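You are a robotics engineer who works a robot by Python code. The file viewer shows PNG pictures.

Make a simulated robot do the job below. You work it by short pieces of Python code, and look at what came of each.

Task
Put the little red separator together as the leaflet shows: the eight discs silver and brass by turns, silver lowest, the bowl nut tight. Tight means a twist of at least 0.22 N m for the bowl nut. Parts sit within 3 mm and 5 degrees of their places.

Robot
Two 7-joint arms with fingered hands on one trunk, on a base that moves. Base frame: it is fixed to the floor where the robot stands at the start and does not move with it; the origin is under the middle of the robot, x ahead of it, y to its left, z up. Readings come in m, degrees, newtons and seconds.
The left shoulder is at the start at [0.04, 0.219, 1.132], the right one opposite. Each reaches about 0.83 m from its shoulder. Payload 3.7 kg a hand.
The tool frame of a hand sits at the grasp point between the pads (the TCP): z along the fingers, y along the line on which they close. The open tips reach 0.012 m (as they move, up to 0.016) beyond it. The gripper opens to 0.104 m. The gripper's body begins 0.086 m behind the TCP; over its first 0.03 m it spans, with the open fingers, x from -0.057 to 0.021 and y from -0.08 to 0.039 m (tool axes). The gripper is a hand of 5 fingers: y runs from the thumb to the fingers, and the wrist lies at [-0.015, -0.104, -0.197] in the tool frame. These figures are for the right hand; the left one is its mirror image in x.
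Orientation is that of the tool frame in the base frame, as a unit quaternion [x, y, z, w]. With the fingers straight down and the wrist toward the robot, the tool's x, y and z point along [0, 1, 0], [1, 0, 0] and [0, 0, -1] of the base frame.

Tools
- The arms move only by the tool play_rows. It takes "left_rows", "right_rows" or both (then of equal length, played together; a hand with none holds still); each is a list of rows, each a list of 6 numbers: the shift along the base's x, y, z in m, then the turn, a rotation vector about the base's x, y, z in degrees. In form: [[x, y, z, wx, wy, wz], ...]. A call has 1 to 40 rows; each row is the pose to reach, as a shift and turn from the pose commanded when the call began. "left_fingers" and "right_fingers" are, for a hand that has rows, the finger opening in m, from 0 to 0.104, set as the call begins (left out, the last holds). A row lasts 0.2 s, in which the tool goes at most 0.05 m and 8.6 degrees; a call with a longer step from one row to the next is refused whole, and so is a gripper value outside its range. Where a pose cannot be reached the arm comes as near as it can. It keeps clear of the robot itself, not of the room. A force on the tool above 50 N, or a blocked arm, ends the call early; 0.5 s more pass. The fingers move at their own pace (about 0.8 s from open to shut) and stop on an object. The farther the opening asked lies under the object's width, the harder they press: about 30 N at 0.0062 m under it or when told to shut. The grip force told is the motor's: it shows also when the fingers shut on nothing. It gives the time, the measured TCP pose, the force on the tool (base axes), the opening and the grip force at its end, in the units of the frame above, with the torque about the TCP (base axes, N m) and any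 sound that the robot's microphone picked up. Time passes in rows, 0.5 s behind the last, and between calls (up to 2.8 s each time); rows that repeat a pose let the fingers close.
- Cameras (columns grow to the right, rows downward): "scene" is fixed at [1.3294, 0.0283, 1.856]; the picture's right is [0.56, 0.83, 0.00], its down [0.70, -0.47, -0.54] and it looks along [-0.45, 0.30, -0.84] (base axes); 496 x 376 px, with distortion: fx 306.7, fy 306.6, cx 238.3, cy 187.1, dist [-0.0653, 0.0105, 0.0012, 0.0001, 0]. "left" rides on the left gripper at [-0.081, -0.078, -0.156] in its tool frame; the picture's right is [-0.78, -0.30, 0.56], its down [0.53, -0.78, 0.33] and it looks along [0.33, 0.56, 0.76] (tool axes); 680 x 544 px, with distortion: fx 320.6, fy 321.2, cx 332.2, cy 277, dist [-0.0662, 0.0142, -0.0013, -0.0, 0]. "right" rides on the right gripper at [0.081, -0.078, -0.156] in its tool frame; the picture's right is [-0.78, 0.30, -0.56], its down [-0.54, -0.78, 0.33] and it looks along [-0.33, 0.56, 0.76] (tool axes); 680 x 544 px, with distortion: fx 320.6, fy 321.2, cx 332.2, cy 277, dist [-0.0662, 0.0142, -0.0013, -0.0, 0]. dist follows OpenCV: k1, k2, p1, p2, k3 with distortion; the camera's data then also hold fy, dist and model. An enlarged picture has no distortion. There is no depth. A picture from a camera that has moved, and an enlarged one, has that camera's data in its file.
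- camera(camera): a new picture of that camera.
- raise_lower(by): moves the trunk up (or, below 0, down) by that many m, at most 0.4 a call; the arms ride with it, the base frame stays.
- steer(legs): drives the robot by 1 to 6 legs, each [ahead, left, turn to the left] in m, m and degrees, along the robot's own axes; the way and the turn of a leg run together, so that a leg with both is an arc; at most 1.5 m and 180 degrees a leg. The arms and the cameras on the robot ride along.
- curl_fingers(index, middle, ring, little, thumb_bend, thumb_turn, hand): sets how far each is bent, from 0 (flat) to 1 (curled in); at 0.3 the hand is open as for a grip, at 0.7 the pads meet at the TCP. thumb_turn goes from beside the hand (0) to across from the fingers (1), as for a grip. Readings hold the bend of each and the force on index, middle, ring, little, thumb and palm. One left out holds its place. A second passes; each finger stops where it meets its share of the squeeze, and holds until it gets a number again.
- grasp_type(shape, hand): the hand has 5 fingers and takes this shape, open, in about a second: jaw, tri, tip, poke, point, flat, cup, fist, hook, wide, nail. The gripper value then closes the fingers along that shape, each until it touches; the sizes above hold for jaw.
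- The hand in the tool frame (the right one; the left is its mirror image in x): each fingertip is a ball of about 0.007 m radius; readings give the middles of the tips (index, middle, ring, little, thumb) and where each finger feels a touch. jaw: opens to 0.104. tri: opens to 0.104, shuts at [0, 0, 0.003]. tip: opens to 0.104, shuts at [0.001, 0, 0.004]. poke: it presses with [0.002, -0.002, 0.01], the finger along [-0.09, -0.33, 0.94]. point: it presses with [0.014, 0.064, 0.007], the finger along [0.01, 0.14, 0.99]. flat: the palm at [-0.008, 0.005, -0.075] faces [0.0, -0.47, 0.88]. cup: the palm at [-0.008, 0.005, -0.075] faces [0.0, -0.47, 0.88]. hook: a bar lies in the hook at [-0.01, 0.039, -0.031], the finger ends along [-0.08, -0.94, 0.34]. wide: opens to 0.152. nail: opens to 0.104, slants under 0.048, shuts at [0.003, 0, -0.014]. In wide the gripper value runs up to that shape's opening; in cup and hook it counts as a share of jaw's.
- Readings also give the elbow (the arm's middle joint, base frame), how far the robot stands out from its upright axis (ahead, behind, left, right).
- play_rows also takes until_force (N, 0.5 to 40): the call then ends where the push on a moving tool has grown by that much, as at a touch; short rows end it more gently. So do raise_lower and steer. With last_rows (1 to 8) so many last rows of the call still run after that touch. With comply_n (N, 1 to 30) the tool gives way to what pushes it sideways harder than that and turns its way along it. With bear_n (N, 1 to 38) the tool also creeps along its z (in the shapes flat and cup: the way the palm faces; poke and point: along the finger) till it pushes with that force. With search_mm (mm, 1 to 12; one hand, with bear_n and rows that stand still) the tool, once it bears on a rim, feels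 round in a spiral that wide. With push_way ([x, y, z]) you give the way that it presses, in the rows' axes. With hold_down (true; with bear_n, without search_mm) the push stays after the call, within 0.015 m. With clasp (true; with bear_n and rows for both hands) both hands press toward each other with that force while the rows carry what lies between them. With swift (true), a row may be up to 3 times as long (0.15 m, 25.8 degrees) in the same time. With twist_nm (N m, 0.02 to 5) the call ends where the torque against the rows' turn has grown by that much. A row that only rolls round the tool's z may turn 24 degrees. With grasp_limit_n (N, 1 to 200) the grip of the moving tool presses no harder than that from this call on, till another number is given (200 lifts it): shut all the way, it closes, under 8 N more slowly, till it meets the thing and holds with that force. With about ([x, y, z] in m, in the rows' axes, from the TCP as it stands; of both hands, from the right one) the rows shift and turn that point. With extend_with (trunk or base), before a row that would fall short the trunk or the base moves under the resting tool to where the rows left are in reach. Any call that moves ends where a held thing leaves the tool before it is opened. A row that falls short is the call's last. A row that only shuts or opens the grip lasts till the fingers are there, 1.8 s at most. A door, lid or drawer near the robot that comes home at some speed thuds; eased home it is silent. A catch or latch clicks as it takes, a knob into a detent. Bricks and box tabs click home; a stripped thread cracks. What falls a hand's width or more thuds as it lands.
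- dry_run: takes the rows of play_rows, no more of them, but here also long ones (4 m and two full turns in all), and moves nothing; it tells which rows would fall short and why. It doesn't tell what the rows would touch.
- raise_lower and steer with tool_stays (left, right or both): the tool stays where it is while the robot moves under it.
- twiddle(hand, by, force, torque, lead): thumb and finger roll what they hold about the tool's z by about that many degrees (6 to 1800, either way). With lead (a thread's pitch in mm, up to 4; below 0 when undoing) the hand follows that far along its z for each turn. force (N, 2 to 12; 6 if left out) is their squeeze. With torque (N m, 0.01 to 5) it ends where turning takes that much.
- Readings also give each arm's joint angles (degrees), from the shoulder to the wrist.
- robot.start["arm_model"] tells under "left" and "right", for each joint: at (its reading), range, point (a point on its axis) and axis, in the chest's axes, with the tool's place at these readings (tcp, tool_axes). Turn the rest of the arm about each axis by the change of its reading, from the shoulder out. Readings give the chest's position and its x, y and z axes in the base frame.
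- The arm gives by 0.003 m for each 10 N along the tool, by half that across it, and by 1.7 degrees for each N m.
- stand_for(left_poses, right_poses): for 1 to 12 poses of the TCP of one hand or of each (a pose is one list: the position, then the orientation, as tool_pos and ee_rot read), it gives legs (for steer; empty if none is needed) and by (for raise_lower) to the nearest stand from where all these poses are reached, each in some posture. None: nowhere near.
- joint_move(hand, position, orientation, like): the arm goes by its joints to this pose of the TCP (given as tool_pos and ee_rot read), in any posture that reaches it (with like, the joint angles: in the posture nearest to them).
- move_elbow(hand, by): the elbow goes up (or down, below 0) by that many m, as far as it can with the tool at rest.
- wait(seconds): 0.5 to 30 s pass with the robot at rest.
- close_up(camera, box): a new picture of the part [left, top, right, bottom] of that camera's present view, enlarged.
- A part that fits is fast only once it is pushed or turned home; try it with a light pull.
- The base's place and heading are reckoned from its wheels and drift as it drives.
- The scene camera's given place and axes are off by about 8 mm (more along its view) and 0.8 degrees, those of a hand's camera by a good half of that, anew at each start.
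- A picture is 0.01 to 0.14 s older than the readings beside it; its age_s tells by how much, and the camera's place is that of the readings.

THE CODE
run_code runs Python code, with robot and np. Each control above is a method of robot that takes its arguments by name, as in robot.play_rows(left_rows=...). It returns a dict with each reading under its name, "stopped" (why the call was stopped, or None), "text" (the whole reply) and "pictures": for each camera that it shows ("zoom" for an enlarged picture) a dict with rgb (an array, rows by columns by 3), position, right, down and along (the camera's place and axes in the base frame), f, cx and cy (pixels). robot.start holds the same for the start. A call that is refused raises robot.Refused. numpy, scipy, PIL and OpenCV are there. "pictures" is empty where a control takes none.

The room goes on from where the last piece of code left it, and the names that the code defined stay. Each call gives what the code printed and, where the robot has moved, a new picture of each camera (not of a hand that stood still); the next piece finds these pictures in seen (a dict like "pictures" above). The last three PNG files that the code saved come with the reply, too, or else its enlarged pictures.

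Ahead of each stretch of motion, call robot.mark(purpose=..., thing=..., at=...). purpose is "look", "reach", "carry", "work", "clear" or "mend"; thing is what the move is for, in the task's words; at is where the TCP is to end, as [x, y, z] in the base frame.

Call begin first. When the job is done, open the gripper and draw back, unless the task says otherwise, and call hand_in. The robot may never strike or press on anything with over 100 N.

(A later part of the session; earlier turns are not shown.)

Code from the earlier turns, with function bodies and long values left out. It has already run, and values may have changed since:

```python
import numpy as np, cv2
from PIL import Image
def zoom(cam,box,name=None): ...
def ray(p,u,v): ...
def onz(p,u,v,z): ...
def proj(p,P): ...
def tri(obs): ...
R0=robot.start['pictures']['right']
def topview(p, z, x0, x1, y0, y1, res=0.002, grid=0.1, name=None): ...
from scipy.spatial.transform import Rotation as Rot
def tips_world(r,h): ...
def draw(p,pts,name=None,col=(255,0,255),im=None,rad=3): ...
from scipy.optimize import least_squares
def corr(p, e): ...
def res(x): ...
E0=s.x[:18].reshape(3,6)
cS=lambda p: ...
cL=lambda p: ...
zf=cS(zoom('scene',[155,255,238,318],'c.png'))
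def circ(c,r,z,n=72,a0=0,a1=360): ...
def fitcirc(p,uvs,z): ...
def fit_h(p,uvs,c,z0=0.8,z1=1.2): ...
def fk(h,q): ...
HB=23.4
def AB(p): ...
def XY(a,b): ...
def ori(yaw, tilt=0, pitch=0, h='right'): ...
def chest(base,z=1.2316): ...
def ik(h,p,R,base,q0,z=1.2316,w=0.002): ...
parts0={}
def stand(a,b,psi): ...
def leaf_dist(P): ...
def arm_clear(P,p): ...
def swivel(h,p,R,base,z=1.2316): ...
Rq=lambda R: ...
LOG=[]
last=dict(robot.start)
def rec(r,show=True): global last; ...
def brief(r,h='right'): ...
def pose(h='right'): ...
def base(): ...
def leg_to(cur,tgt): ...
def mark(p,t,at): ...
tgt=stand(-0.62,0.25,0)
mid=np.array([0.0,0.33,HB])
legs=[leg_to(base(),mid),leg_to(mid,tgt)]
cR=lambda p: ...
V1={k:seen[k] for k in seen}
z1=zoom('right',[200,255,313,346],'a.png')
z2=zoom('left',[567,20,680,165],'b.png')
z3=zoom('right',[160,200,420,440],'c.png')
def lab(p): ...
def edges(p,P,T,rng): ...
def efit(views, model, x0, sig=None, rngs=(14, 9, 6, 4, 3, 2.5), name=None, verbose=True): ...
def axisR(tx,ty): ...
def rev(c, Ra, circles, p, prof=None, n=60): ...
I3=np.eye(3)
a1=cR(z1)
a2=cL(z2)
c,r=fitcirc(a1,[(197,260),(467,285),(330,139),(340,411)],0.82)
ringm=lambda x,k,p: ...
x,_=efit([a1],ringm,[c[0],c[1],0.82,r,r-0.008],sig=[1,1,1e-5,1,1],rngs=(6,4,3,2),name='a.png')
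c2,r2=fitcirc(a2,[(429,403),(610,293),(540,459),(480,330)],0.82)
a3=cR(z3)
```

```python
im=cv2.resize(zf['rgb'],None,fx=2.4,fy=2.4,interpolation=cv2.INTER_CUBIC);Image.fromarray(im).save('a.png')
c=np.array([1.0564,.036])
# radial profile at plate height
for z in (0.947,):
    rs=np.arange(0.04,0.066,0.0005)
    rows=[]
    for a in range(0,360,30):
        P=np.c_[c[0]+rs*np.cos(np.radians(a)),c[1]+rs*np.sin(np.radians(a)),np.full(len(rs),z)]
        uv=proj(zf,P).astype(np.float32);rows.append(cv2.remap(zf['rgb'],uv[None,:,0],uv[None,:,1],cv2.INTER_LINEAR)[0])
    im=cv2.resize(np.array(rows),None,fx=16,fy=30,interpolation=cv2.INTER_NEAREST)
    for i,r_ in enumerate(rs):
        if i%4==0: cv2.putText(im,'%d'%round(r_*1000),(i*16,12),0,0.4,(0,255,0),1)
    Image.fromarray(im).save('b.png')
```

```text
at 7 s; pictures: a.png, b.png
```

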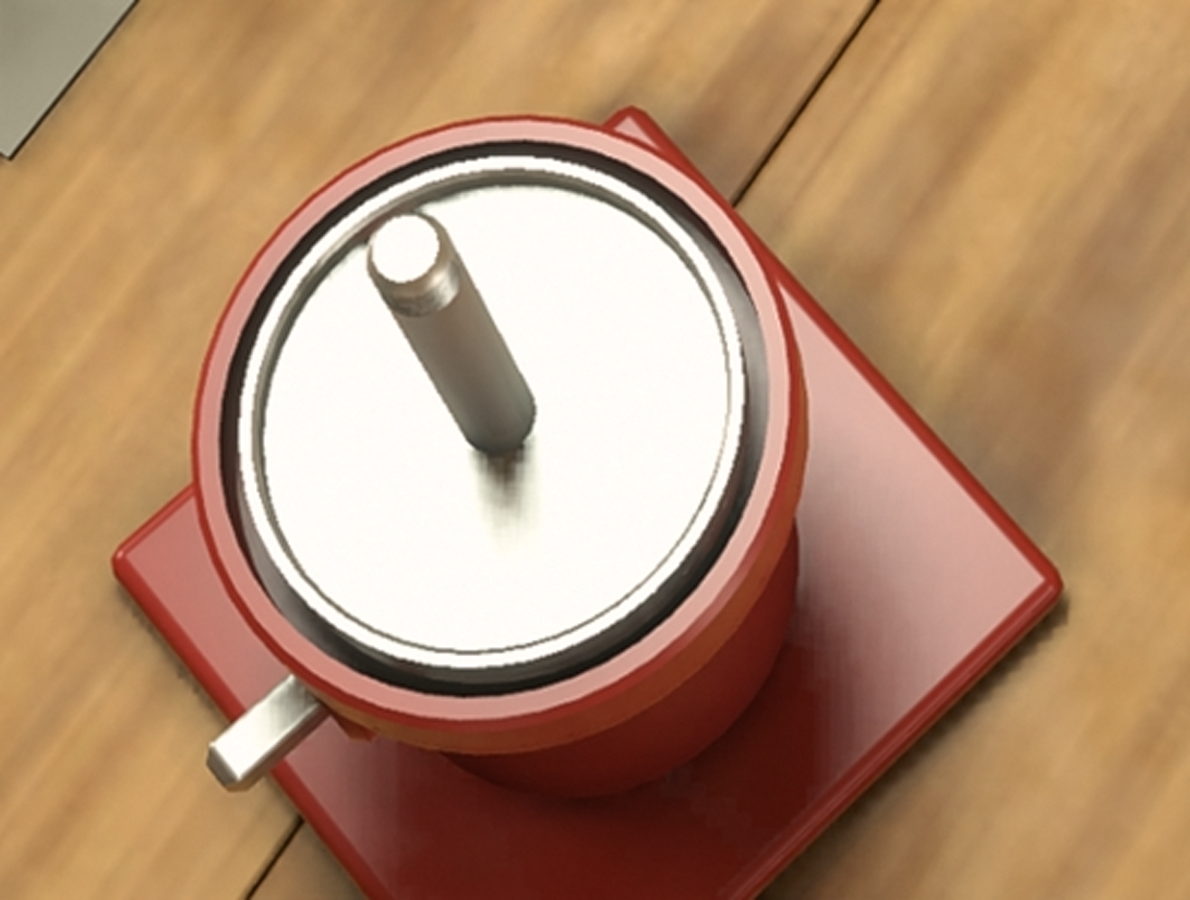

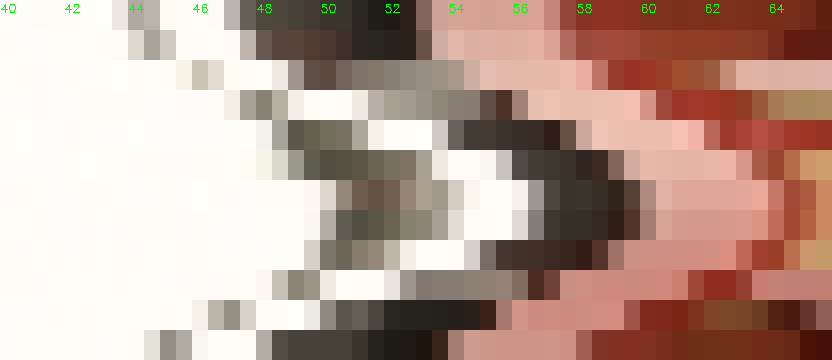

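```python
mark('reach','sealing ring',[0.558,0.8845,0.82])
r=rec(robot.grasp_type(shape='tip',hand='right'))
print(r['right_fingertips'],r['right_bend'])
for n,uv in {'r1a':(245,152),'r1b':(441,270),'r2a':(186,263),'r2b':(415,395)}.items(): print(n,AB(onz(a1,*uv,0.816))-AB(x))
print('ring',AB(x))
for n,uv,z in [('hood',(420,268),0.908),('brassC',(212,319),.836),('brassB',(286,369),.836),('yellow',(478,193),.875)]: print(n,AB(onz(a3,*uv,z))-AB(x))
c,r_=fitcirc(a3,[(265,130),(290,180),(335,198),(272,100),(372,185)],0.81);print('blue',AB(c)-AB(x),r_,fit_h(a3,[(297,100),(413,125),(345,53),(365,175)],c))
c,r_=fitcirc(a3,[(324,290),(345,325),(380,337),(335,255)],0.808);print('hood',AB(c)-AB(x),r_,fit_h(a3,[(395,268),(446,268),(418,238),(421,298)],c))
```

```text
t 7.7 stop: None | pos [0.3767 0.8372 1.2414] F [0.3 0.3 0.7] w 0.1031 gf 0.1
   q [114.1  16.2 -74.  102.7 -99.7 104.5 -96.5] elbow AB [-0.323  0.571] 1.3525 base [-0.0114, 0.6596, 23.2] chest z 1.2206
[[0.0006, 0.0581, 0.0034], [-0.0099, -0.0031, -0.043], [-0.0251, -0.0073, -0.0499], [-0.0362, -0.0089, -0.0548], [0.0005, -0.0589, 0.0026]] [0.31, 0.9, 0.92, 0.92, 0.3, 0.97]
r1a [-0.0451  0.0219]
r1b [0.0323 0.0216]
r2a [-0.0437 -0.0223]
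r2b [ 0.0429 -0.0229]
ring [-0.59    0.8638]
hood [ 0.1142 -0.0039]
brassC [-0.0081 -0.101 ]
brassB [ 0.0647 -0.1094]
yellow [0.1616 0.1195]
blue [0.0146 0.1203] 0.06554554869193206 (np.float64(0.8728), np.float64(0.0613), np.float64(0.0013))
hood [0.1175 0.0029] 0.04704643565421633 (np.float64(0.8992), np.float64(0.0263), np.float64(0.0021))
at 8 s; pictures: scene
```

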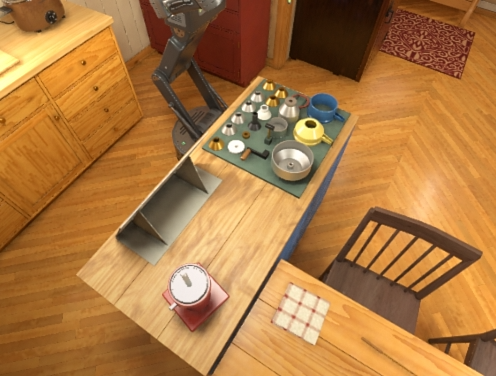

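```python
V2=robot.camera(camera='right')['pictures']['right']
z4=zoom('right',[260,190,480,470])
im=draw(cR(z4),tips_world(last,'right'),'a.png')
p_,R_=pose()
print(R_.T@(V2['position']-p_),R_.T@np.stack([V2['right'],V2['down'],V2['along']],1))
```

```text
[ 0.0824 -0.0786 -0.1562] [[-0.7752 -0.5357 -0.3349]
 [ 0.2966 -0.7766  0.5557]
 [-0.5577  0.3315  0.761 ]]
at 8 s; pictures: a.png
```

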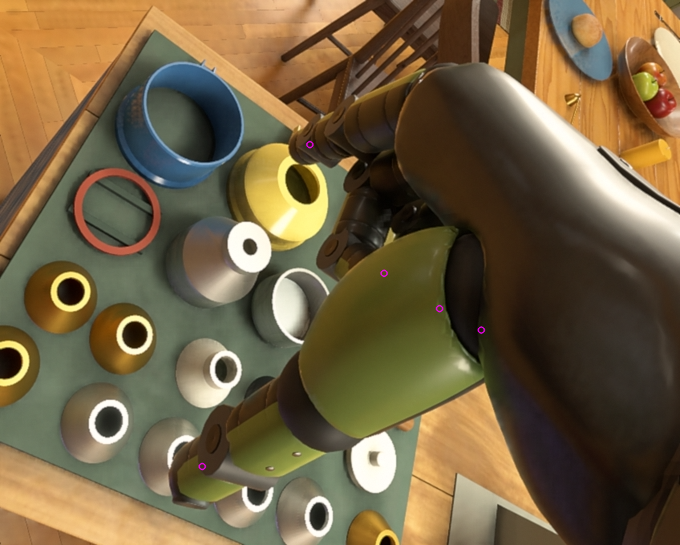

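```python
from scipy.interpolate import PchipInterpolator, CubicSpline
from scipy.spatial.transform import Slerp
def plan(wps,h='right',v=0.045,w=8.0,start=None,ease=True,nmin=1):
    p0,R0_=pose(h) if start is None else start
    P=[np.array(p0)];Rs=[R0_]
    for p,R in wps: P.append(np.array(p,float));Rs.append(Rs[-1] if R is None else R)
    P=np.array(P);rot=Rot.from_matrix(np.array(Rs))
    seg=[max(np.linalg.norm(P[i+1]-P[i])/v,np.degrees((rot[i+1]*rot[i].inv()).magnitude())/w,1e-3) for i in range(len(P)-1)]
    s=np.r_[0,np.cumsum(seg)];f=PchipInterpolator(s,P) if len(P)>2 else (lambda t:P[0]+np.outer(t/s[-1],P[1]-P[0]));sl=Slerp(s,rot)
    for n in range(max(nmin,int(np.ceil(s[-1]))),200):
        u=np.arange(1,n+1)/n
        if ease and n>2:
            k=min(2.0,n/3);sp=np.minimum(1,np.minimum((np.arange(n)+1)/(k+1),(n-np.arange(n))/(k+1)));u=np.cumsum(sp)/sp.sum()
        t=np.clip(u*s[-1],0,s[-1]);Q=f(t);RR=sl(t)
        d=np.linalg.norm(np.diff(np.vstack([P[0],Q]),axis=0),axis=1);A_=Rot.concatenate([rot[0],RR]);da=np.degrees((A_[1:]*A_[:-1].inv()).magnitude())
        if d.max()<=min(v*1.08,0.0495) and da.max()<=min(w*1.06,8.55): break
    rv=(RR*rot[0].inv()).as_rotvec(degrees=True)
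    return np.c_[Q-P[0],rv].round(5).tolist()
def go(wps,h='right',fingers=None,v=0.045,w=8.0,hold=0,dry=False,ease=True,nmin=1,**kw):
    rows=plan(wps,h,v,w,ease=ease,nmin=nmin);rows+=[rows[-1]]*hold
    if dry:
        t=robot.dry_run(**{h+'_rows':rows[:40]})['text'];print(len(rows),'rows:',t.split('\n')[0] if 'every row' in t else t);return 'every row is in reach' in t
    a={h+'_rows':rows}
    if fingers is not None:a[h+'_fingers']=float(fingers)
    r=robot.play_rows(**a,**kw);rec(r,False);brief(r,h)
    for k in r:
        if 'sound' in k or 'hear' in k: print(k,r[k])
    return r
ringP=np.array([0.5584,0.8845,0.82]);Rring=ori(HB-48,25)
wp=[(ringP+[0,0,0.11],Rring)]
if go(wp+[(ringP,Rring)],dry=True):
    r=go(wp)
    print(pose()[0]-wp[0][0],np.degrees(Rot.from_matrix(pose()[1]@Rring.T).as_rotvec()))
```

```text
13 rows: every row is in reach
t 10.8 stop: None | pos [0.5567 0.8829 0.9311] F [ 0.5 -0.9  0. ] w 0.1041 gf 0.1
   q [  81.1   13.   -99.1   81.5 -141.6   80.1  -44.9] elbow AB [-0.338  0.6  ] 1.1695 base [-0.0114, 0.6596, 23.2] chest z 1.2204
[-0.0017 -0.0016  0.0011] [-0.2679 -0.0081  0.0018]
at 11 s; pictures: scene, right
```

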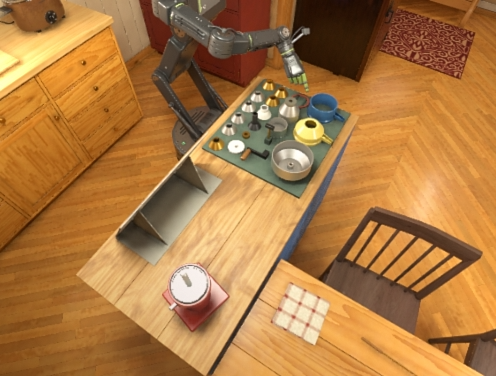

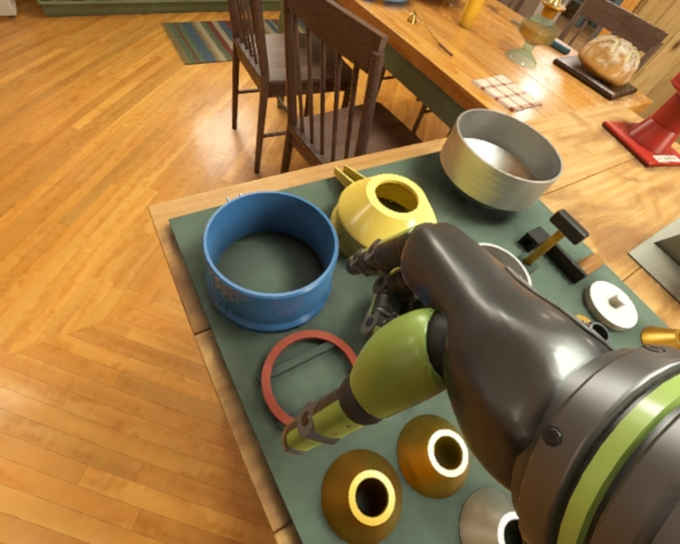

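```python
V3=seen['right']
for V,r in((R0,robot.start),(V1['right'],LOG[1]),(V2,LOG[2]),(V3,LOG[3])):
    p_=np.array(r['right_tool_pos']);R_=Rot.from_quat(r['right_ee_rot']).as_matrix()
    print(V['position'],R_.T@(V['position']-p_),(R_.T@V['along']),R_.T@V['right'])
z5=zoom('right',[235,310,385,430],'a.png')
z6=zoom('right',[310,405,480,541],'b.png')
z7=zoom('right',[180,160,450,376],'c.png')
print(z5['position'],z6['position'])
```

```text
[0.3494 0.0915 1.3055] [ 0.0816 -0.0768 -0.1566] [-0.3347  0.5558  0.761 ] [-0.7758  0.2958 -0.5573]
[0.273  0.8829 1.3966] [ 0.0822 -0.0777 -0.1564] [-0.3357  0.5541  0.7617] [-0.7765  0.2951 -0.5567]
[0.2723 0.8824 1.3976] [ 0.0824 -0.0786 -0.1562] [-0.3349  0.5557  0.761 ] [-0.7752  0.2966 -0.5577]
[0.4896 0.9231 1.1064] [ 0.0813 -0.0774 -0.1557] [-0.3314  0.5556  0.7627] [-0.7781  0.2962 -0.5539]
[0.4896 0.9231 1.1064] [0.4896 0.9231 1.1064]
at 11 s; pictures: a.png, b.png, c.png
```

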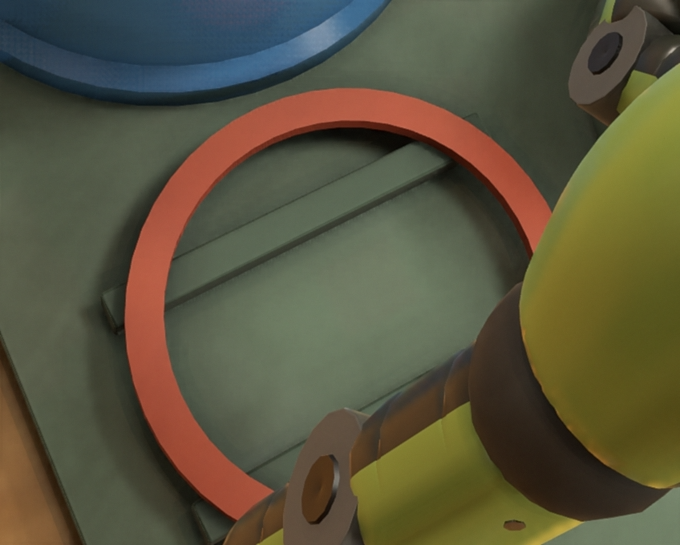

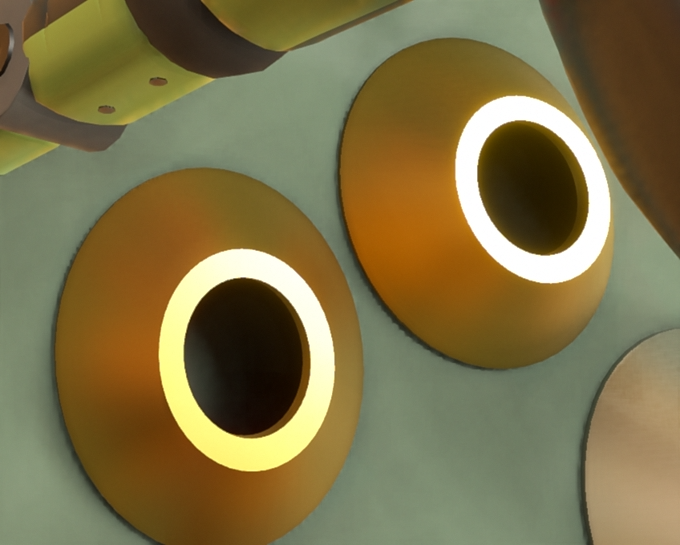

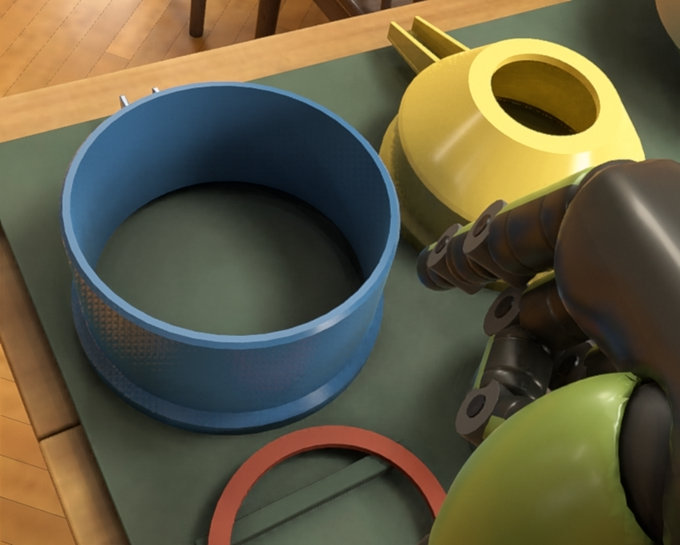

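```python
z8=zoom('right',[310,220,423,311]);z9=zoom('right',[255,385,368,476])
def ball(p,c,r=0.007,n=48):
    d=c-np.array(p['position']);d/=np.linalg.norm(d);u=np.cross(d,p['down']);u/=np.linalg.norm(u);v=np.cross(d,u);a=np.linspace(0,2*np.pi,n,endpoint=False)
    return c+r*(np.outer(np.cos(a),u)+np.outer(np.sin(a),v)),-np.outer(np.sin(a),u)+np.outer(np.cos(a),v)
tw=tips_world(last,'right')
for z,i,n in((z8,0,'a.png'),(z9,4,'b.png')):
    im=draw(z,ball(z,tw[i])[0],rad=1);draw(cR(z),ball(z,tw[i])[0],n,col=(0,255,255),im=im,rad=1)
print(last['right_fingertips'])
```

```text
[[-0.0002, 0.0582, 0.0021], [-0.0091, -0.0032, -0.0472], [-0.0249, -0.0068, -0.0548], [-0.0362, -0.0089, -0.0608], [0.0001, -0.0599, 0.0021]]
at 11 s; pictures: a.png, b.png
```

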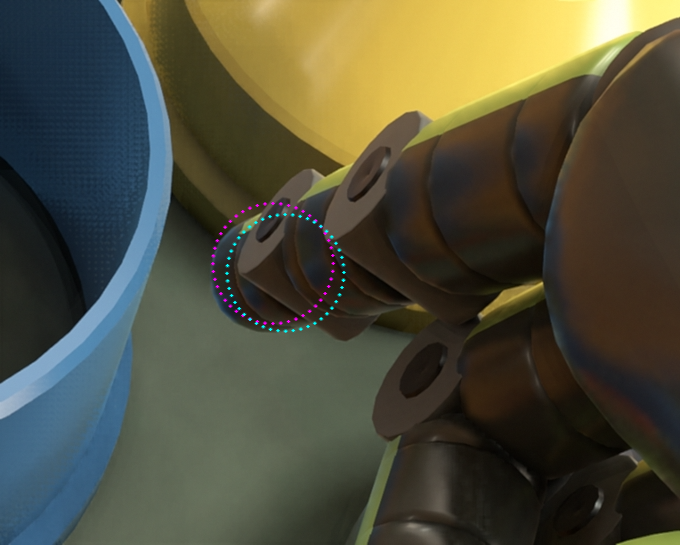

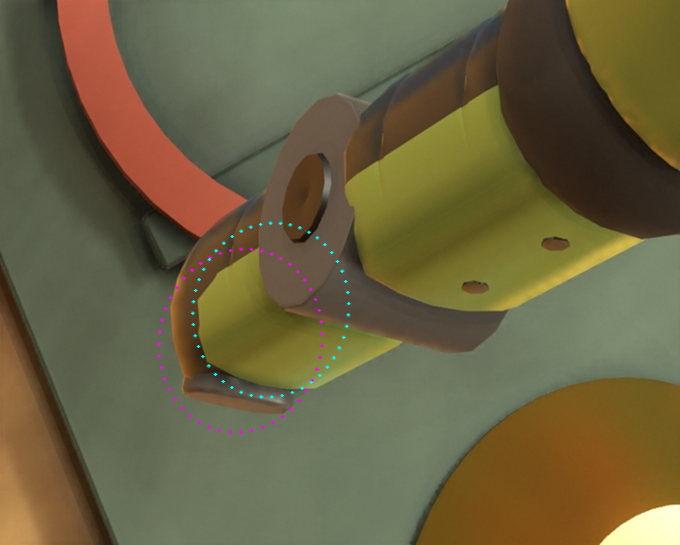

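```python
def Mof(p):
    M=np.stack([p['right'],p['down'],p['along']],1);U,_,Vt=np.linalg.svd(M);return U@Vt
def via(p,q,P,T):
    A=np.linalg.inv(np.stack([p['right'],p['down'],p['along']],0))@Mof(q).T
    return (P-q['position'])@A.T+np.array(p['position']),T@A.T
def cat(ms): return tuple(np.concatenate([m[i] for m in ms]) for i in range(3))
def disc_c(rb=0.035,rt=0.018,rh=0.013,H=0.028): return [(rt,H,'all'),(rh,H,'all'),(rb,0.0005,'vis')],[(rb,0),(rb,0.0005),(rt,H)]
# params: e(6), zm, ring(x,y,z,ro,ri), C(2), B(2), D(2), disc(rb,rt,rh,H), blue(x,y,z,ri,ro), yel(x,y,z,ri), viewnoise(6)
views=[z1,z3,z5,z6,z7];grp=[0,0,1,1,1]
use=[['ring','C'],['ring','C','B','D','blue','yel'],['ring'],['C','B'],['blue','yel']]
def calm(x,k,p):
    e=x[:6]+(x[31:37] if grp[k] else -x[31:37]);q=corr(p,e);ms=[];dc,dp=disc_c(*x[18:22])
    for n in use[k]:
        if n=='ring': ms.append(rev(x[7:10],I3,[(x[10],0,'all'),(x[11],0,'all')],q))
        if n in 'CBD': i=12+2*'CBD'.index(n);ms.append(rev(np.r_[x[i:i+2],x[6]],I3,dc,q,dp,n=40))
        if n=='blue': ms.append(rev(x[22:25],I3,[(x[25],0,'all')],q))
        if n=='yel': ms.append(rev(x[27:30],I3,[(x[30],0,'all')],q,n=40))
    P,T,m=cat(ms);return (*via(p,q,P,T),m)
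# first a point-based start from ellipse centres
cen={'ring':[(z1,333,274),(z5,340,320)],'C':[(z3,212,319),(z6,246,359)],'B':[(z3,286,369),(z6,532,188)],'blue':[(z3,355,113),(z7,231,205)],'yel':[(z3,478,192),(z7,545,96)]}
tipobs=[(z8,tw[0],(270,272),8),(z9,tw[4],(252,322),15)]
sg=np.array([np.radians(.3)]*3+[.003]*3)
def f(x):
    r=[x[:6]/sg]
    for i,(k,o) in enumerate(cen.items()):
        for p,u,v in o: r.append((proj(corr(p,x[:6]),x[6+3*i:9+3*i])[0]-[u,v])/(4 if k in('ring','blue') else 2))
    for p,P,uv,s_ in tipobs: r.append((proj(corr(p,x[:6]),P)[0]-uv)/s_)
    return np.concatenate(r)
s=least_squares(f,np.r_[np.zeros(6),np.ravel([tri(o)[0] for o in cen.values()])]);print(np.degrees(s.x[:3]),s.x[3:6]);Xc=s.x[6:].reshape(-1,3);print(Xc,s.fun.round(1))
e=s.x[:6]
D=onz(corr(z3,e),136,403,Xc[1,2])
x0=np.r_[e,Xc[1,2]-.028,Xc[0],.0465,.0388,Xc[1,:2],Xc[2,:2],D[:2],.035,.018,.013,.028,Xc[3],.059,.062,Xc[4],.022,np.zeros(6)]
sg_=np.ones(37);sg_[:6]=sg/3;sg_[31:37]=np.array([np.radians(.05)]*3+[.0003]*3)/3
xc,_=efit(views,calm,x0,sig=sg_,rngs=(16,10,6,4,3,2),name='a.png')
print(np.degrees(xc[:3]),xc[3:6])
for p,P,uv,s_ in tipobs: print(proj(corr(p,xc[:6]),P),uv)
```

```text
[ 0.1296 -0.2823  0.05  ] [ 0.0007 -0.0004 -0.0029]
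[[0.5583 0.8837 0.8222]
 [0.4655 0.8489 0.8406]
 [0.4868 0.7798 0.8407]
 [0.6732 0.9165 0.8758]
 [0.7256 0.7849 0.887 ]] [ 0.4 -0.9  0.2  0.2 -0.1 -1.  -1.2 -0.5  0.6 -0.4  0.5  0.2 -0.1  0.1  0.3  0.  -0.1  0.1  0.  -0.   0.   0.  -0.3  0.4 -0.1 -0.2  0.5 -0.1 -0.4  0.6]
fit [-0.0021 -0.0044 -0.0014  0.0002 -0.0007 -0.003   0.8079  0.5616  0.8799  0.8177  0.0465  0.0389  0.4648  0.8473  0.4864  0.7769  0.3859  0.8348  0.0344
  0.018   0.0129  0.0279  0.6729  0.9164  0.8779  0.0584  0.062   0.7394  0.7772  0.8742  0.0254 -0.      0.     -0.0001  0.     -0.      0.    ] [(189, 240, 0.22), (562, 580, 0.4), (78, 120, 0.25), (233, 240, 0.26), (77, 100, 0.4)]
[-0.1187 -0.2518 -0.0783] [ 0.0002 -0.0007 -0.003 ]
[[277.8286 266.4639]] (270, 272)
[[249.8782 323.4429]] (252, 322)
at 11 s; pictures: none, as the robot has not moved
```

View /workdir/runs/start0/a.png

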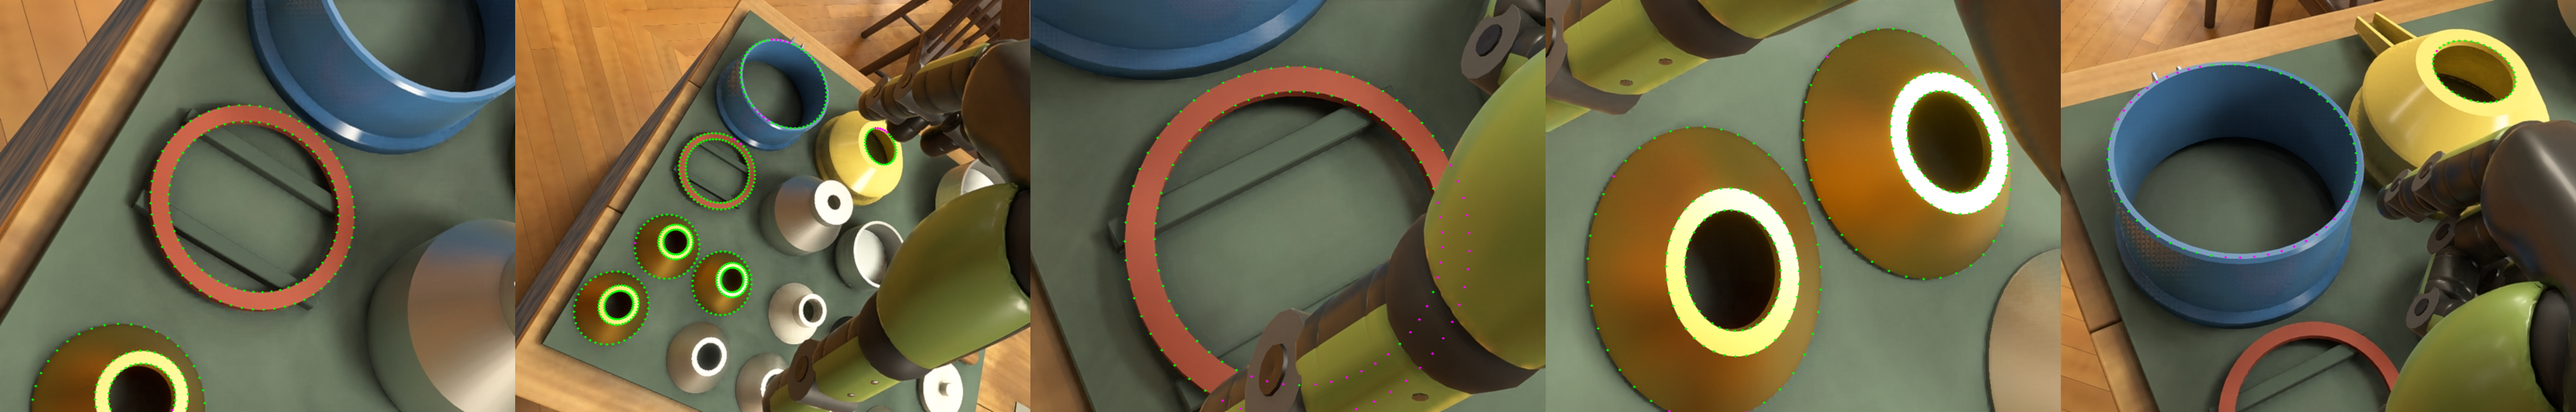

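```python
ER=xc[:6].copy();ZM=0.808
MS=[]
def addmount(V,r):
    p_=np.array(r['right_tool_pos']);R_=Rot.from_quat(r['right_ee_rot']).as_matrix();MS.append((R_.T@(V['position']-p_),R_.T@Mof(V)))
for V,r in((R0,robot.start),(V1['right'],LOG[1]),(V2,LOG[2]),(V3,LOG[3])): addmount(V,r)
def mount(): return np.mean([m[0] for m in MS],0),Rot.from_matrix(np.array([m[1] for m in MS])).mean().as_matrix()
def fixcam(p):
    # rebuild the right camera's pose from the TCP reading, so both share their noise
    t,M=mount();p_,R_=pose();q=dict(p);q['position']=p_+R_@t;q['right'],q['down'],q['along']=(R_@M).T
    q['raw']={k:p[k] for k in('position','right','down','along')};q['tcp']=(p_,R_)
    return corr(q,ER)
def look(P,rad,cam='right',name=None):
    V=robot.camera(camera=cam)['pictures'][cam]
    fx={'right':fixcam,'scene':cS,'left':cL}[cam];q=fx(V)
    a=np.linspace(0,2*np.pi,12,endpoint=False);P=np.atleast_2d(P)
    uv=np.vstack([proj(q,ball(q,c,rad,12)[0]) for c in P]);lo,hi=uv.min(0),uv.max(0);H,W=V['rgb'].shape[:2]
    c=(lo+hi)/2;w=min(max(hi[0]-lo[0],(hi[1]-lo[1])*W/H,W/6),W);h=w*H/W
    x0=np.clip(c[0]-w/2,0,W-w);y0=np.clip(c[1]-h/2,0,H-h)
    return fx(zoom(cam,[round(x0),round(y0),round(x0+w),round(y0+h)],name))
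ringP=np.array([0.5616,0.8799,0.818])
tgt=ringP-Rring@np.array([0,-0.0008,0.0021])+[0,0,-0.0018]
print(tgt)
r=go([(tgt+[0,0,0.022],Rring)],v=0.03);addmount(r['pictures']['right'],r)
q=look(ringP,0.07)
ringf=lambda x,k,p:rev(x[:3],I3,[(0.0465,0,'all'),(0.0389,0,'all')],p)
x,_=efit([q],ringf,ringP,sig=[1,1,1],rngs=(14,8,4,2),name='a.png')
print(pose()[0]-tgt,pose()[1].T@(x-pose()[0]))
```

```text
[0.562  0.8788 0.8181]
t 12.0 stop: None | pos [0.5622 0.8793 0.8398] F [-1.  -1.7 -0.3] w 0.1041 gf 0.0
   q [  72.6   10.1 -103.8   71.6 -148.7   71.   -41.2] elbow AB [-0.357  0.592] 1.1238 base [-0.0114, 0.6596, 23.2] chest z 1.2204
Traceback (most recent call last):
  File "code30", line 24, in <module>
    r=go([(tgt+[0,0,0.022],Rring)],v=0.03);addmount(r['pictures']['right'],r)
                                                    ~~~~~~~~~~~~~^^^^^^^^^
KeyError: 'right'
at 12 s; pictures: scene, right
```

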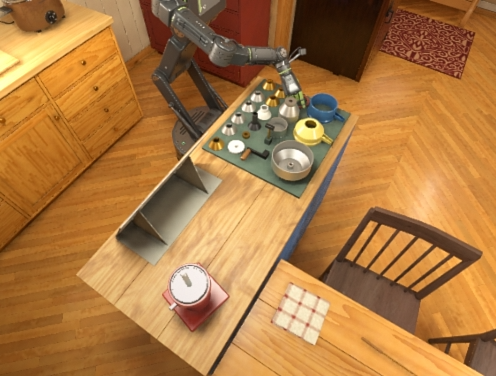

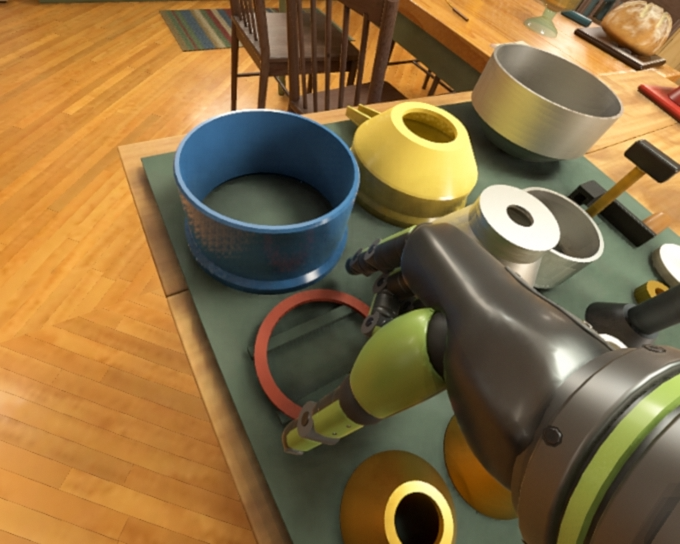

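```python
addmount(seen['right'],last)
q=look(ringP,0.07)
ringf=lambda x,k,p:rev(x[:3],I3,[(0.0465,0,'all'),(0.0389,0,'all')],p)
x,_=efit([q],ringf,ringP,sig=[1,1,1],rngs=(14,8,4,2),name='a.png')
print(pose()[0]-tgt,pose()[1].T@(x-pose()[0]))
CAL=[('ring0',q)]
```

```text
fit [0.5609 0.8794 0.8181] [(74, 120, 0.32)]
[0.0002 0.0005 0.0217] [-0.0095 -0.0012  0.0194]
at 12 s; pictures: a.png
```

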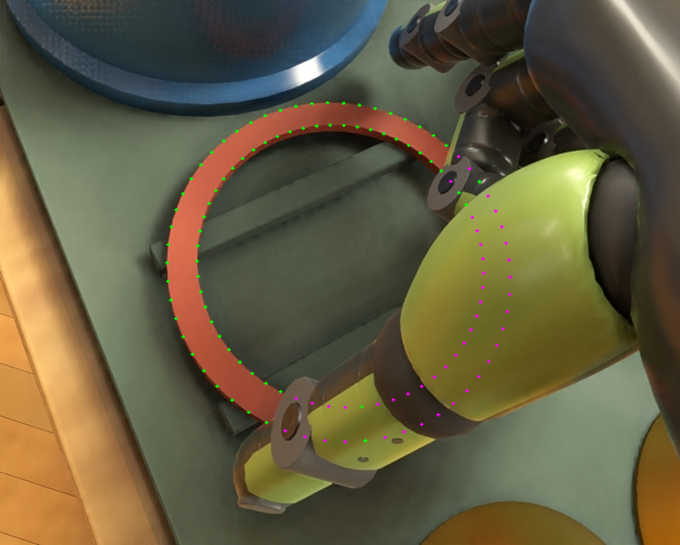

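```python
zoom('scene',[255,60,338,123],'a.png')
zoom('left',[540,20,680,200],'b.png')
```

```text
at 12 s; pictures: a.png, b.png
```

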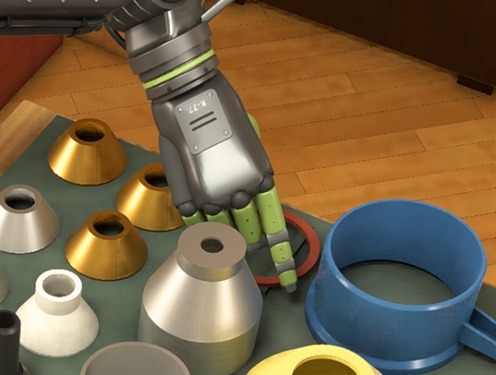

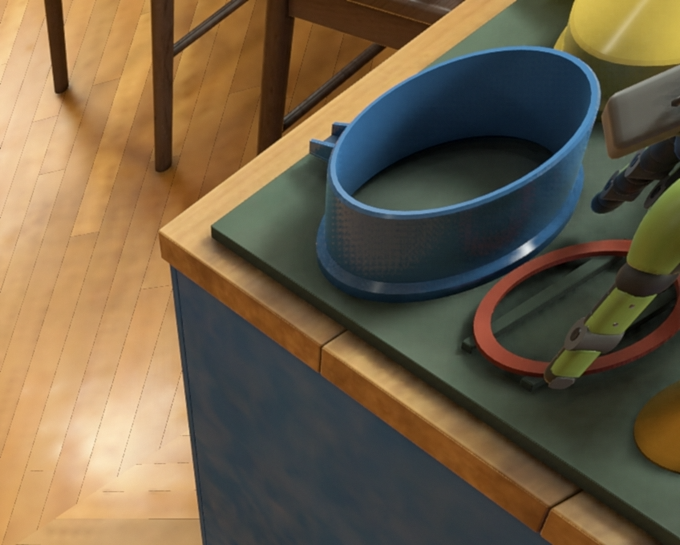

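```python
tgt=np.array([0.5612,0.8796,0.818])-Rring@np.array([0,-0.0008,0.0021])+[0,0,-0.0018]
r=go([(tgt,Rring)],v=0.008,until_force=3)
print(r['right_finger forces'],tips_world(last,'right')[[0,4]])
if not r['stopped']:
    r=go([(pose()[0],None)],fingers=0.085,hold=2,grasp_limit_n=6)
    print(r['right_finger forces'],r['right_fingertips'],[ (k,v) for k,v in r.items() if 'touch' in k])
q=look(ringP,0.07)
x,_=efit([q],ringf,ringP,sig=[1,1,1],rngs=(14,8,4,2),name='a.png')
```

```text
t 13.9 stop: stopped in row 4 (right hand): the force on the tool changed by as much as was asked; the commanded pose now lies on the row's line, as far along as the tool got | pos [0.5636 0.8783 0.8206] F [ 0.9 -0.9  1.6] w 0.1041 gf 0.1
   q [  70.7    9.2 -104.6   68.8 -150.    69.   -40.5] elbow AB [-0.36   0.586] 1.1084 base [-0.0114, 0.6596, 23.2] chest z 1.2203
[0.4, 0.0, 0.0, 0.0, 1.0, 0.0] [[0.6179 0.854  0.8191]
 [0.5096 0.9052 0.819 ]]
fit [0.5623 0.8793 0.8184] [(75, 120, 0.28)]
at 14 s; pictures: scene, right, a.png
```

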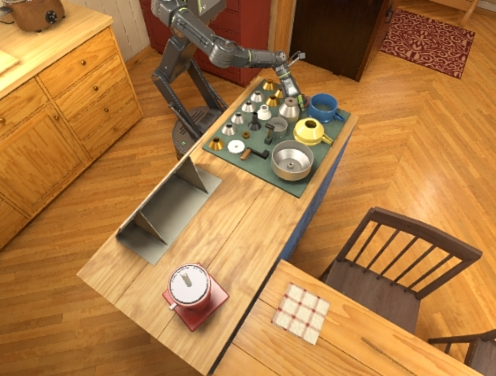

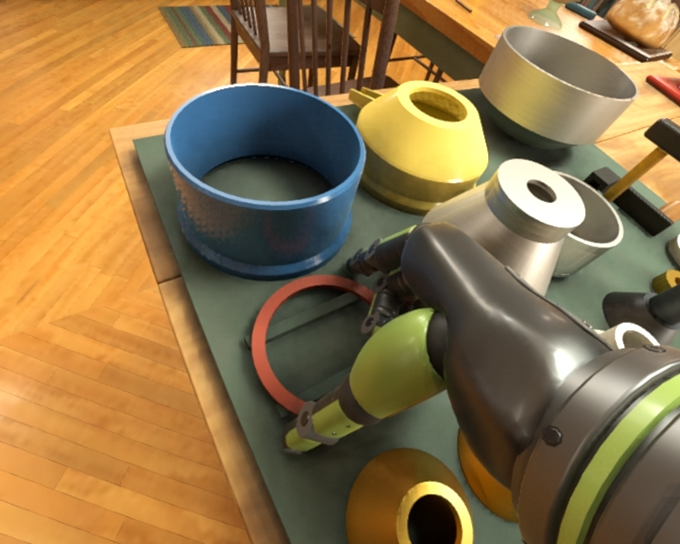

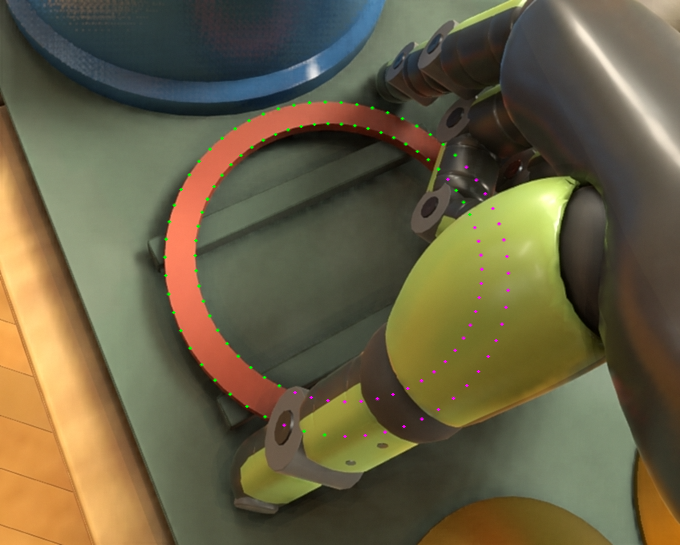

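```python
print('\n'.join(l for l in r['text'].split('\n') if not l.startswith('left')))
zoom('left',[590,80,680,190],'a.png')
```

```text
t: 13.9
right_tool_pos: [0.5636, 0.8783, 0.8206]
right_ee_rot: [0.821, 0.528, 0.183, -0.117]
right_ft_force: [0.9, -0.9, 1.6]
right_moment: [0.0, 0.04, 0.06]
right_width: 0.1041
right_grasp_force: 0.1
right_shape: tip
right_bend: [0.3, 0.93, 0.95, 0.96, 0.3, 0.97]
right_finger forces: [0.4, 0.0, 0.0, 0.0, 1.0, 0.0]
right_fingertips: [[-0.0003, 0.0595, 0.0016], [-0.0091, -0.0032, -0.0472], [-0.0249, -0.0068, -0.0548], [-0.0362, -0.0089, -0.0608], [0.0012, -0.0603, 0.0022]]
right_touch: [[-0.003, 0.059, 0.008], -, -, -, [-0.0016, -0.0601, 0.0083]]
right_joint angles: [70.7, 9.2, -104.6, 68.8, -150.0, 69.0, -40.5]
right_elbow: [0.3948, 0.5633, 1.1084]
right joints allow a turn about the tool's z of: [60.0, -30.0]
trunk travel left (down, up): [-0.458, 0.014]
robot x, y, heading: [-0.0114, 0.6596, 23.2]
stands out: [0.666, 0.3, 0.594, 0.322]
chest position: [-0.0116, 0.6649, 1.2203]
chest axes: [[0.9194, 0.3934, -0.0021], [-0.3934, 0.9194, -0.0021], [0.0011, 0.0028, 1.0]]
stopped in row 4 (right hand): the force on the tool changed by as much as was asked; the commanded pose now lies on the row's line, as far along as the tool got
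at 14 s; pictures: a.png
```

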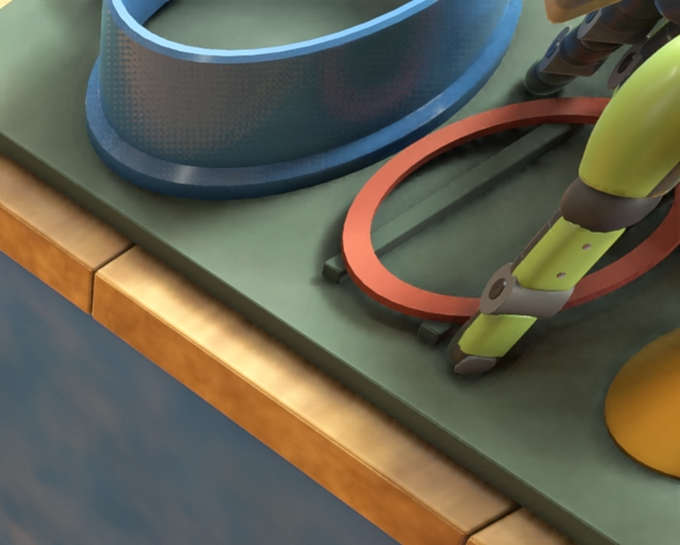

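```python
def efit(views,model,x0,sig=None,rngs=(14,9,6,4,3,2.5),name=None,verbose=True,extra=None,xp=None):
    x=np.array(x0,float);x00=x.copy() if xp is None else np.array(xp,float);sig=np.full(len(x),1.0) if sig is None else np.array(sig,float)
    for rng in rngs:
        obs=[]
        for k,p in enumerate(views):
            P,T,m=model(x,k,p);e,n,ok=edges(p,P,T,rng);obs.append((e,n,ok&m))
        def f(y):
            r=[((proj(p,model(y,k,p)[0])-e)*n).sum(1)[ok] for k,(p,(e,n,ok)) in enumerate(zip(views,obs))]
            r=np.concatenate(r);c=max(rng/5,.6);r=np.sign(r)*c*np.sqrt(np.log1p((r/c)**2))
            return np.r_[r,(y-x00)/sig,extra(y) if extra else []]
        s=least_squares(f,x,x_scale=np.minimum(sig,0.01),max_nfev=15);x=s.x
    out=[];st=[]
    for k,(p,(e,n,ok)) in enumerate(zip(views,obs)):
        P,T,m=model(x,k,p);r=((proj(p,P)-e)*n).sum(1);good=ok&(np.abs(r)<1.2);st.append((int(good.sum()),int(m.sum()),round(float(np.sqrt(np.mean(r[good]**2))) if good.any() else 9,2)))
        if name:
            im=draw(p,P[good],col=(0,255,0),rad=1) if good.any() else np.ascontiguousarray(p['rgb'].copy())
            if (m&~good).any(): draw(p,P[m&~good],col=(255,0,255),im=im,rad=1)
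            out.append(im)
    if name:
        H=max(i.shape[0] for i in out);Image.fromarray(np.hstack([np.pad(i,((0,H-i.shape[0]),(0,0),(0,0))) for i in out])).save(name)
    if verbose: print('fit',x,st)
    return x,st
def raw(q): 
    p=dict(q);p.update(q['raw']);return p
CAL.append(('ring1',q))
z10=zoom('right',[150,60,500,340]);z11=zoom('right',[330,400,510,544])
views=[z1,z3,z5,z6,z7,raw(CAL[0][1]),raw(CAL[1][1]),z10,z11];grp=[0,0,1,1,1,2,3,3,3]
use=[['ring','C'],['ring','C','B','D','blue','yel'],['ring'],['C','B'],['blue','yel'],['ring'],['ring'],['blue','yel'],['C']]
def calm(x,k,p):
    g=31+6*grp[k];q=corr(p,x[:6]+x[g:g+6]);ms=[];dc,dp=disc_c(*x[18:22])
    for n in use[k]:
        if n=='ring': ms.append(rev(x[7:10],I3,[(x[10],0,'all'),(x[11],0,'all')],q))
        if n in 'CBD': i=12+2*'CBD'.index(n);ms.append(rev(np.r_[x[i:i+2],x[6]],I3,dc,q,dp,n=40))
        if n=='blue': ms.append(rev(x[22:25],I3,[(x[25],0,'all')],q))
        if n=='yel': ms.append(rev(x[27:30],I3,[(x[30],0,'all')],q,n=40))
    P,T,m=cat(ms);return (*via(p,q,P,T),m)
x0=np.r_[xc[:31],np.zeros(24)];xp=x0.copy();xp[:6]=0
sg_=np.ones(55);sg_[:6]=sg/2;sg_[31:]=np.tile(np.array([np.radians(.1)]*3+[.0005]*3)/2,4)
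for lab_,ex in (('free',lambda x:np.concatenate([(proj(corr(p,x[:6]),P)[0]-uv)/s_*2 for p,P,uv,s_ in tipobs])),('touch',lambda x:np.r_[np.concatenate([(proj(corr(p,x[:6]),P)[0]-uv)/s_*2 for p,P,uv,s_ in tipobs]),(x[6]-0.812)/0.0003])):
    xc2,st=efit(views,calm,x0,sig=sg_,rngs=(10,6,4,3,2),extra=ex,xp=xp,verbose=False)
    print(lab_,np.degrees(xc2[:3]),xc2[3:6],xc2[6:31],st,'\n',xc2[31:].reshape(4,6),ex(xc2))
    x0=xc2
```

```text
free [-0.2093 -0.1422 -0.0638] [ 0.0001 -0.0015 -0.0028] [0.8085 0.5617 0.879  0.8182 0.0465 0.0388 0.4649 0.8465 0.4864 0.7761 0.3861 0.8342 0.0344 0.018  0.013  0.0277 0.675  0.9156 0.8757 0.0588 0.062  0.7405
 0.7757 0.8735 0.0255] [(189, 240, 0.21), (566, 580, 0.43), (77, 120, 0.24), (233, 240, 0.2), (77, 100, 0.47), (72, 120, 0.25), (76, 120, 0.28), (77, 100, 0.41), (76, 120, 0.34)] 
 [[-0.0004 -0.0005 -0.0001 -0.0001  0.     -0.    ]
 [-0.      0.0006 -0.0008  0.0002 -0.      0.0001]
 [-0.0002 -0.0007  0.0002 -0.0003  0.0001 -0.0001]
 [ 0.0003  0.0001  0.0005  0.0001 -0.0002 -0.    ]] [ 1.0719 -0.5934 -0.706   0.952 ]
touch [-0.2207 -0.0988 -0.0499] [ 0.0002 -0.0021 -0.0058] [0.8117 0.5606 0.8794 0.8213 0.0464 0.0388 0.4638 0.847  0.4853 0.7766 0.385  0.8347 0.0344 0.018  0.0129 0.0276 0.6738 0.9159 0.8787 0.0588 0.062  0.7392
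 0.7761 0.8765 0.0255] [(189, 240, 0.23), (563, 580, 0.43), (78, 120, 0.24), (233, 240, 0.2), (79, 100, 0.51), (72, 120, 0.25), (76, 120, 0.28), (76, 100, 0.39), (76, 120, 0.33)] 
 [[-0.0002 -0.0003 -0.0001 -0.     -0.      0.0001]
 [-0.      0.0007 -0.0007  0.0001  0.      0.    ]
 [-0.0002 -0.0007  0.0002 -0.0003  0.0001 -0.0001]
 [ 0.0002  0.0002  0.0005  0.0002 -0.0002 -0.0002]] [ 0.0926  0.8808 -0.4586 -0.4029 -1.0366]
at 14 s; pictures: 068_zoom.png, 069_zoom.png
```

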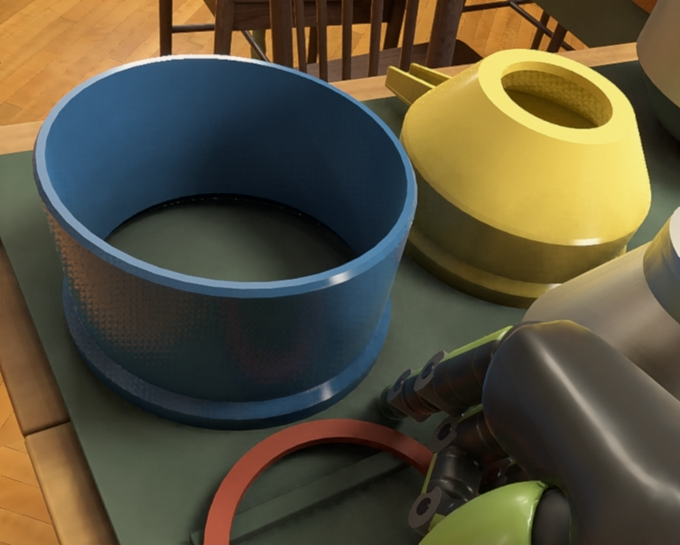

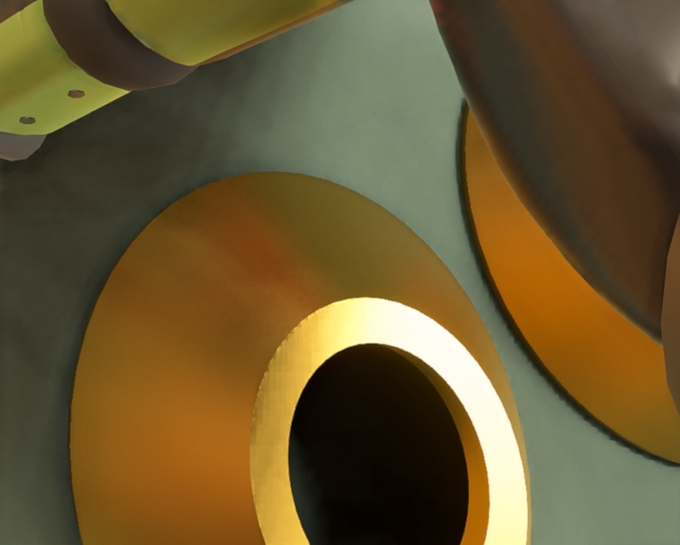

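```python
ER=xc2[:6].copy();ZM=0.8117
q=look(ringP,0.07);x,_=efit([q],ringf,[0.5606,0.8794,0.8213],rngs=(14,8,4,2),verbose=False)
tw=tips_world(last,'right');d=x-(tw[0]+tw[4])/2;print(x,d)
r=go([(pose()[0]+[d[0],d[1],0.0008],None)],fingers=0.084,hold=3,grasp_limit_n=6)
def fing(r): print(r['right_finger forces'],r['right_fingertips'][0],r['right_fingertips'][1],r['right_fingertips'][4],r.get('right_touch'))
fing(r)
q=look(ringP,0.07)
ringt=lambda x,k,p:rev(x[:3],axisR(x[3],x[4]),[(0.0465,0,'all'),(0.0389,0,'all')],p)
x,_=efit([q],ringt,np.r_[x,0,0],rngs=(14,8,4,2),name='a.png')
```

```text
[0.5615 0.8793 0.8215] [-0.0022 -0.0002  0.0024]
t 15.2 stop: None | pos [0.5597 0.881  0.8233] F [-1.3  0.   6. ] w 0.089 gf 5.9
   q [  70.9    9.4 -104.5   69.7 -149.9   69.4  -40.3] elbow AB [-0.36   0.589] 1.1105 base [-0.0115, 0.6596, 23.2] chest z 1.2201
[3.4, 0.1, 0.1, 0.1, 4.6, 0.0] [0.0002, 0.0465, 0.0058] [-0.009, -0.0031, -0.0526] [0.0006, -0.049, 0.0043] [[-0.0037, 0.0487, 0.0087], None, None, None, [-0.0024, -0.0516, 0.0084]]
fit [0.5588 0.8814 0.8314 0.0068 0.2267] [(43, 120, 0.52)]
at 15 s; pictures: scene, right, a.png
```

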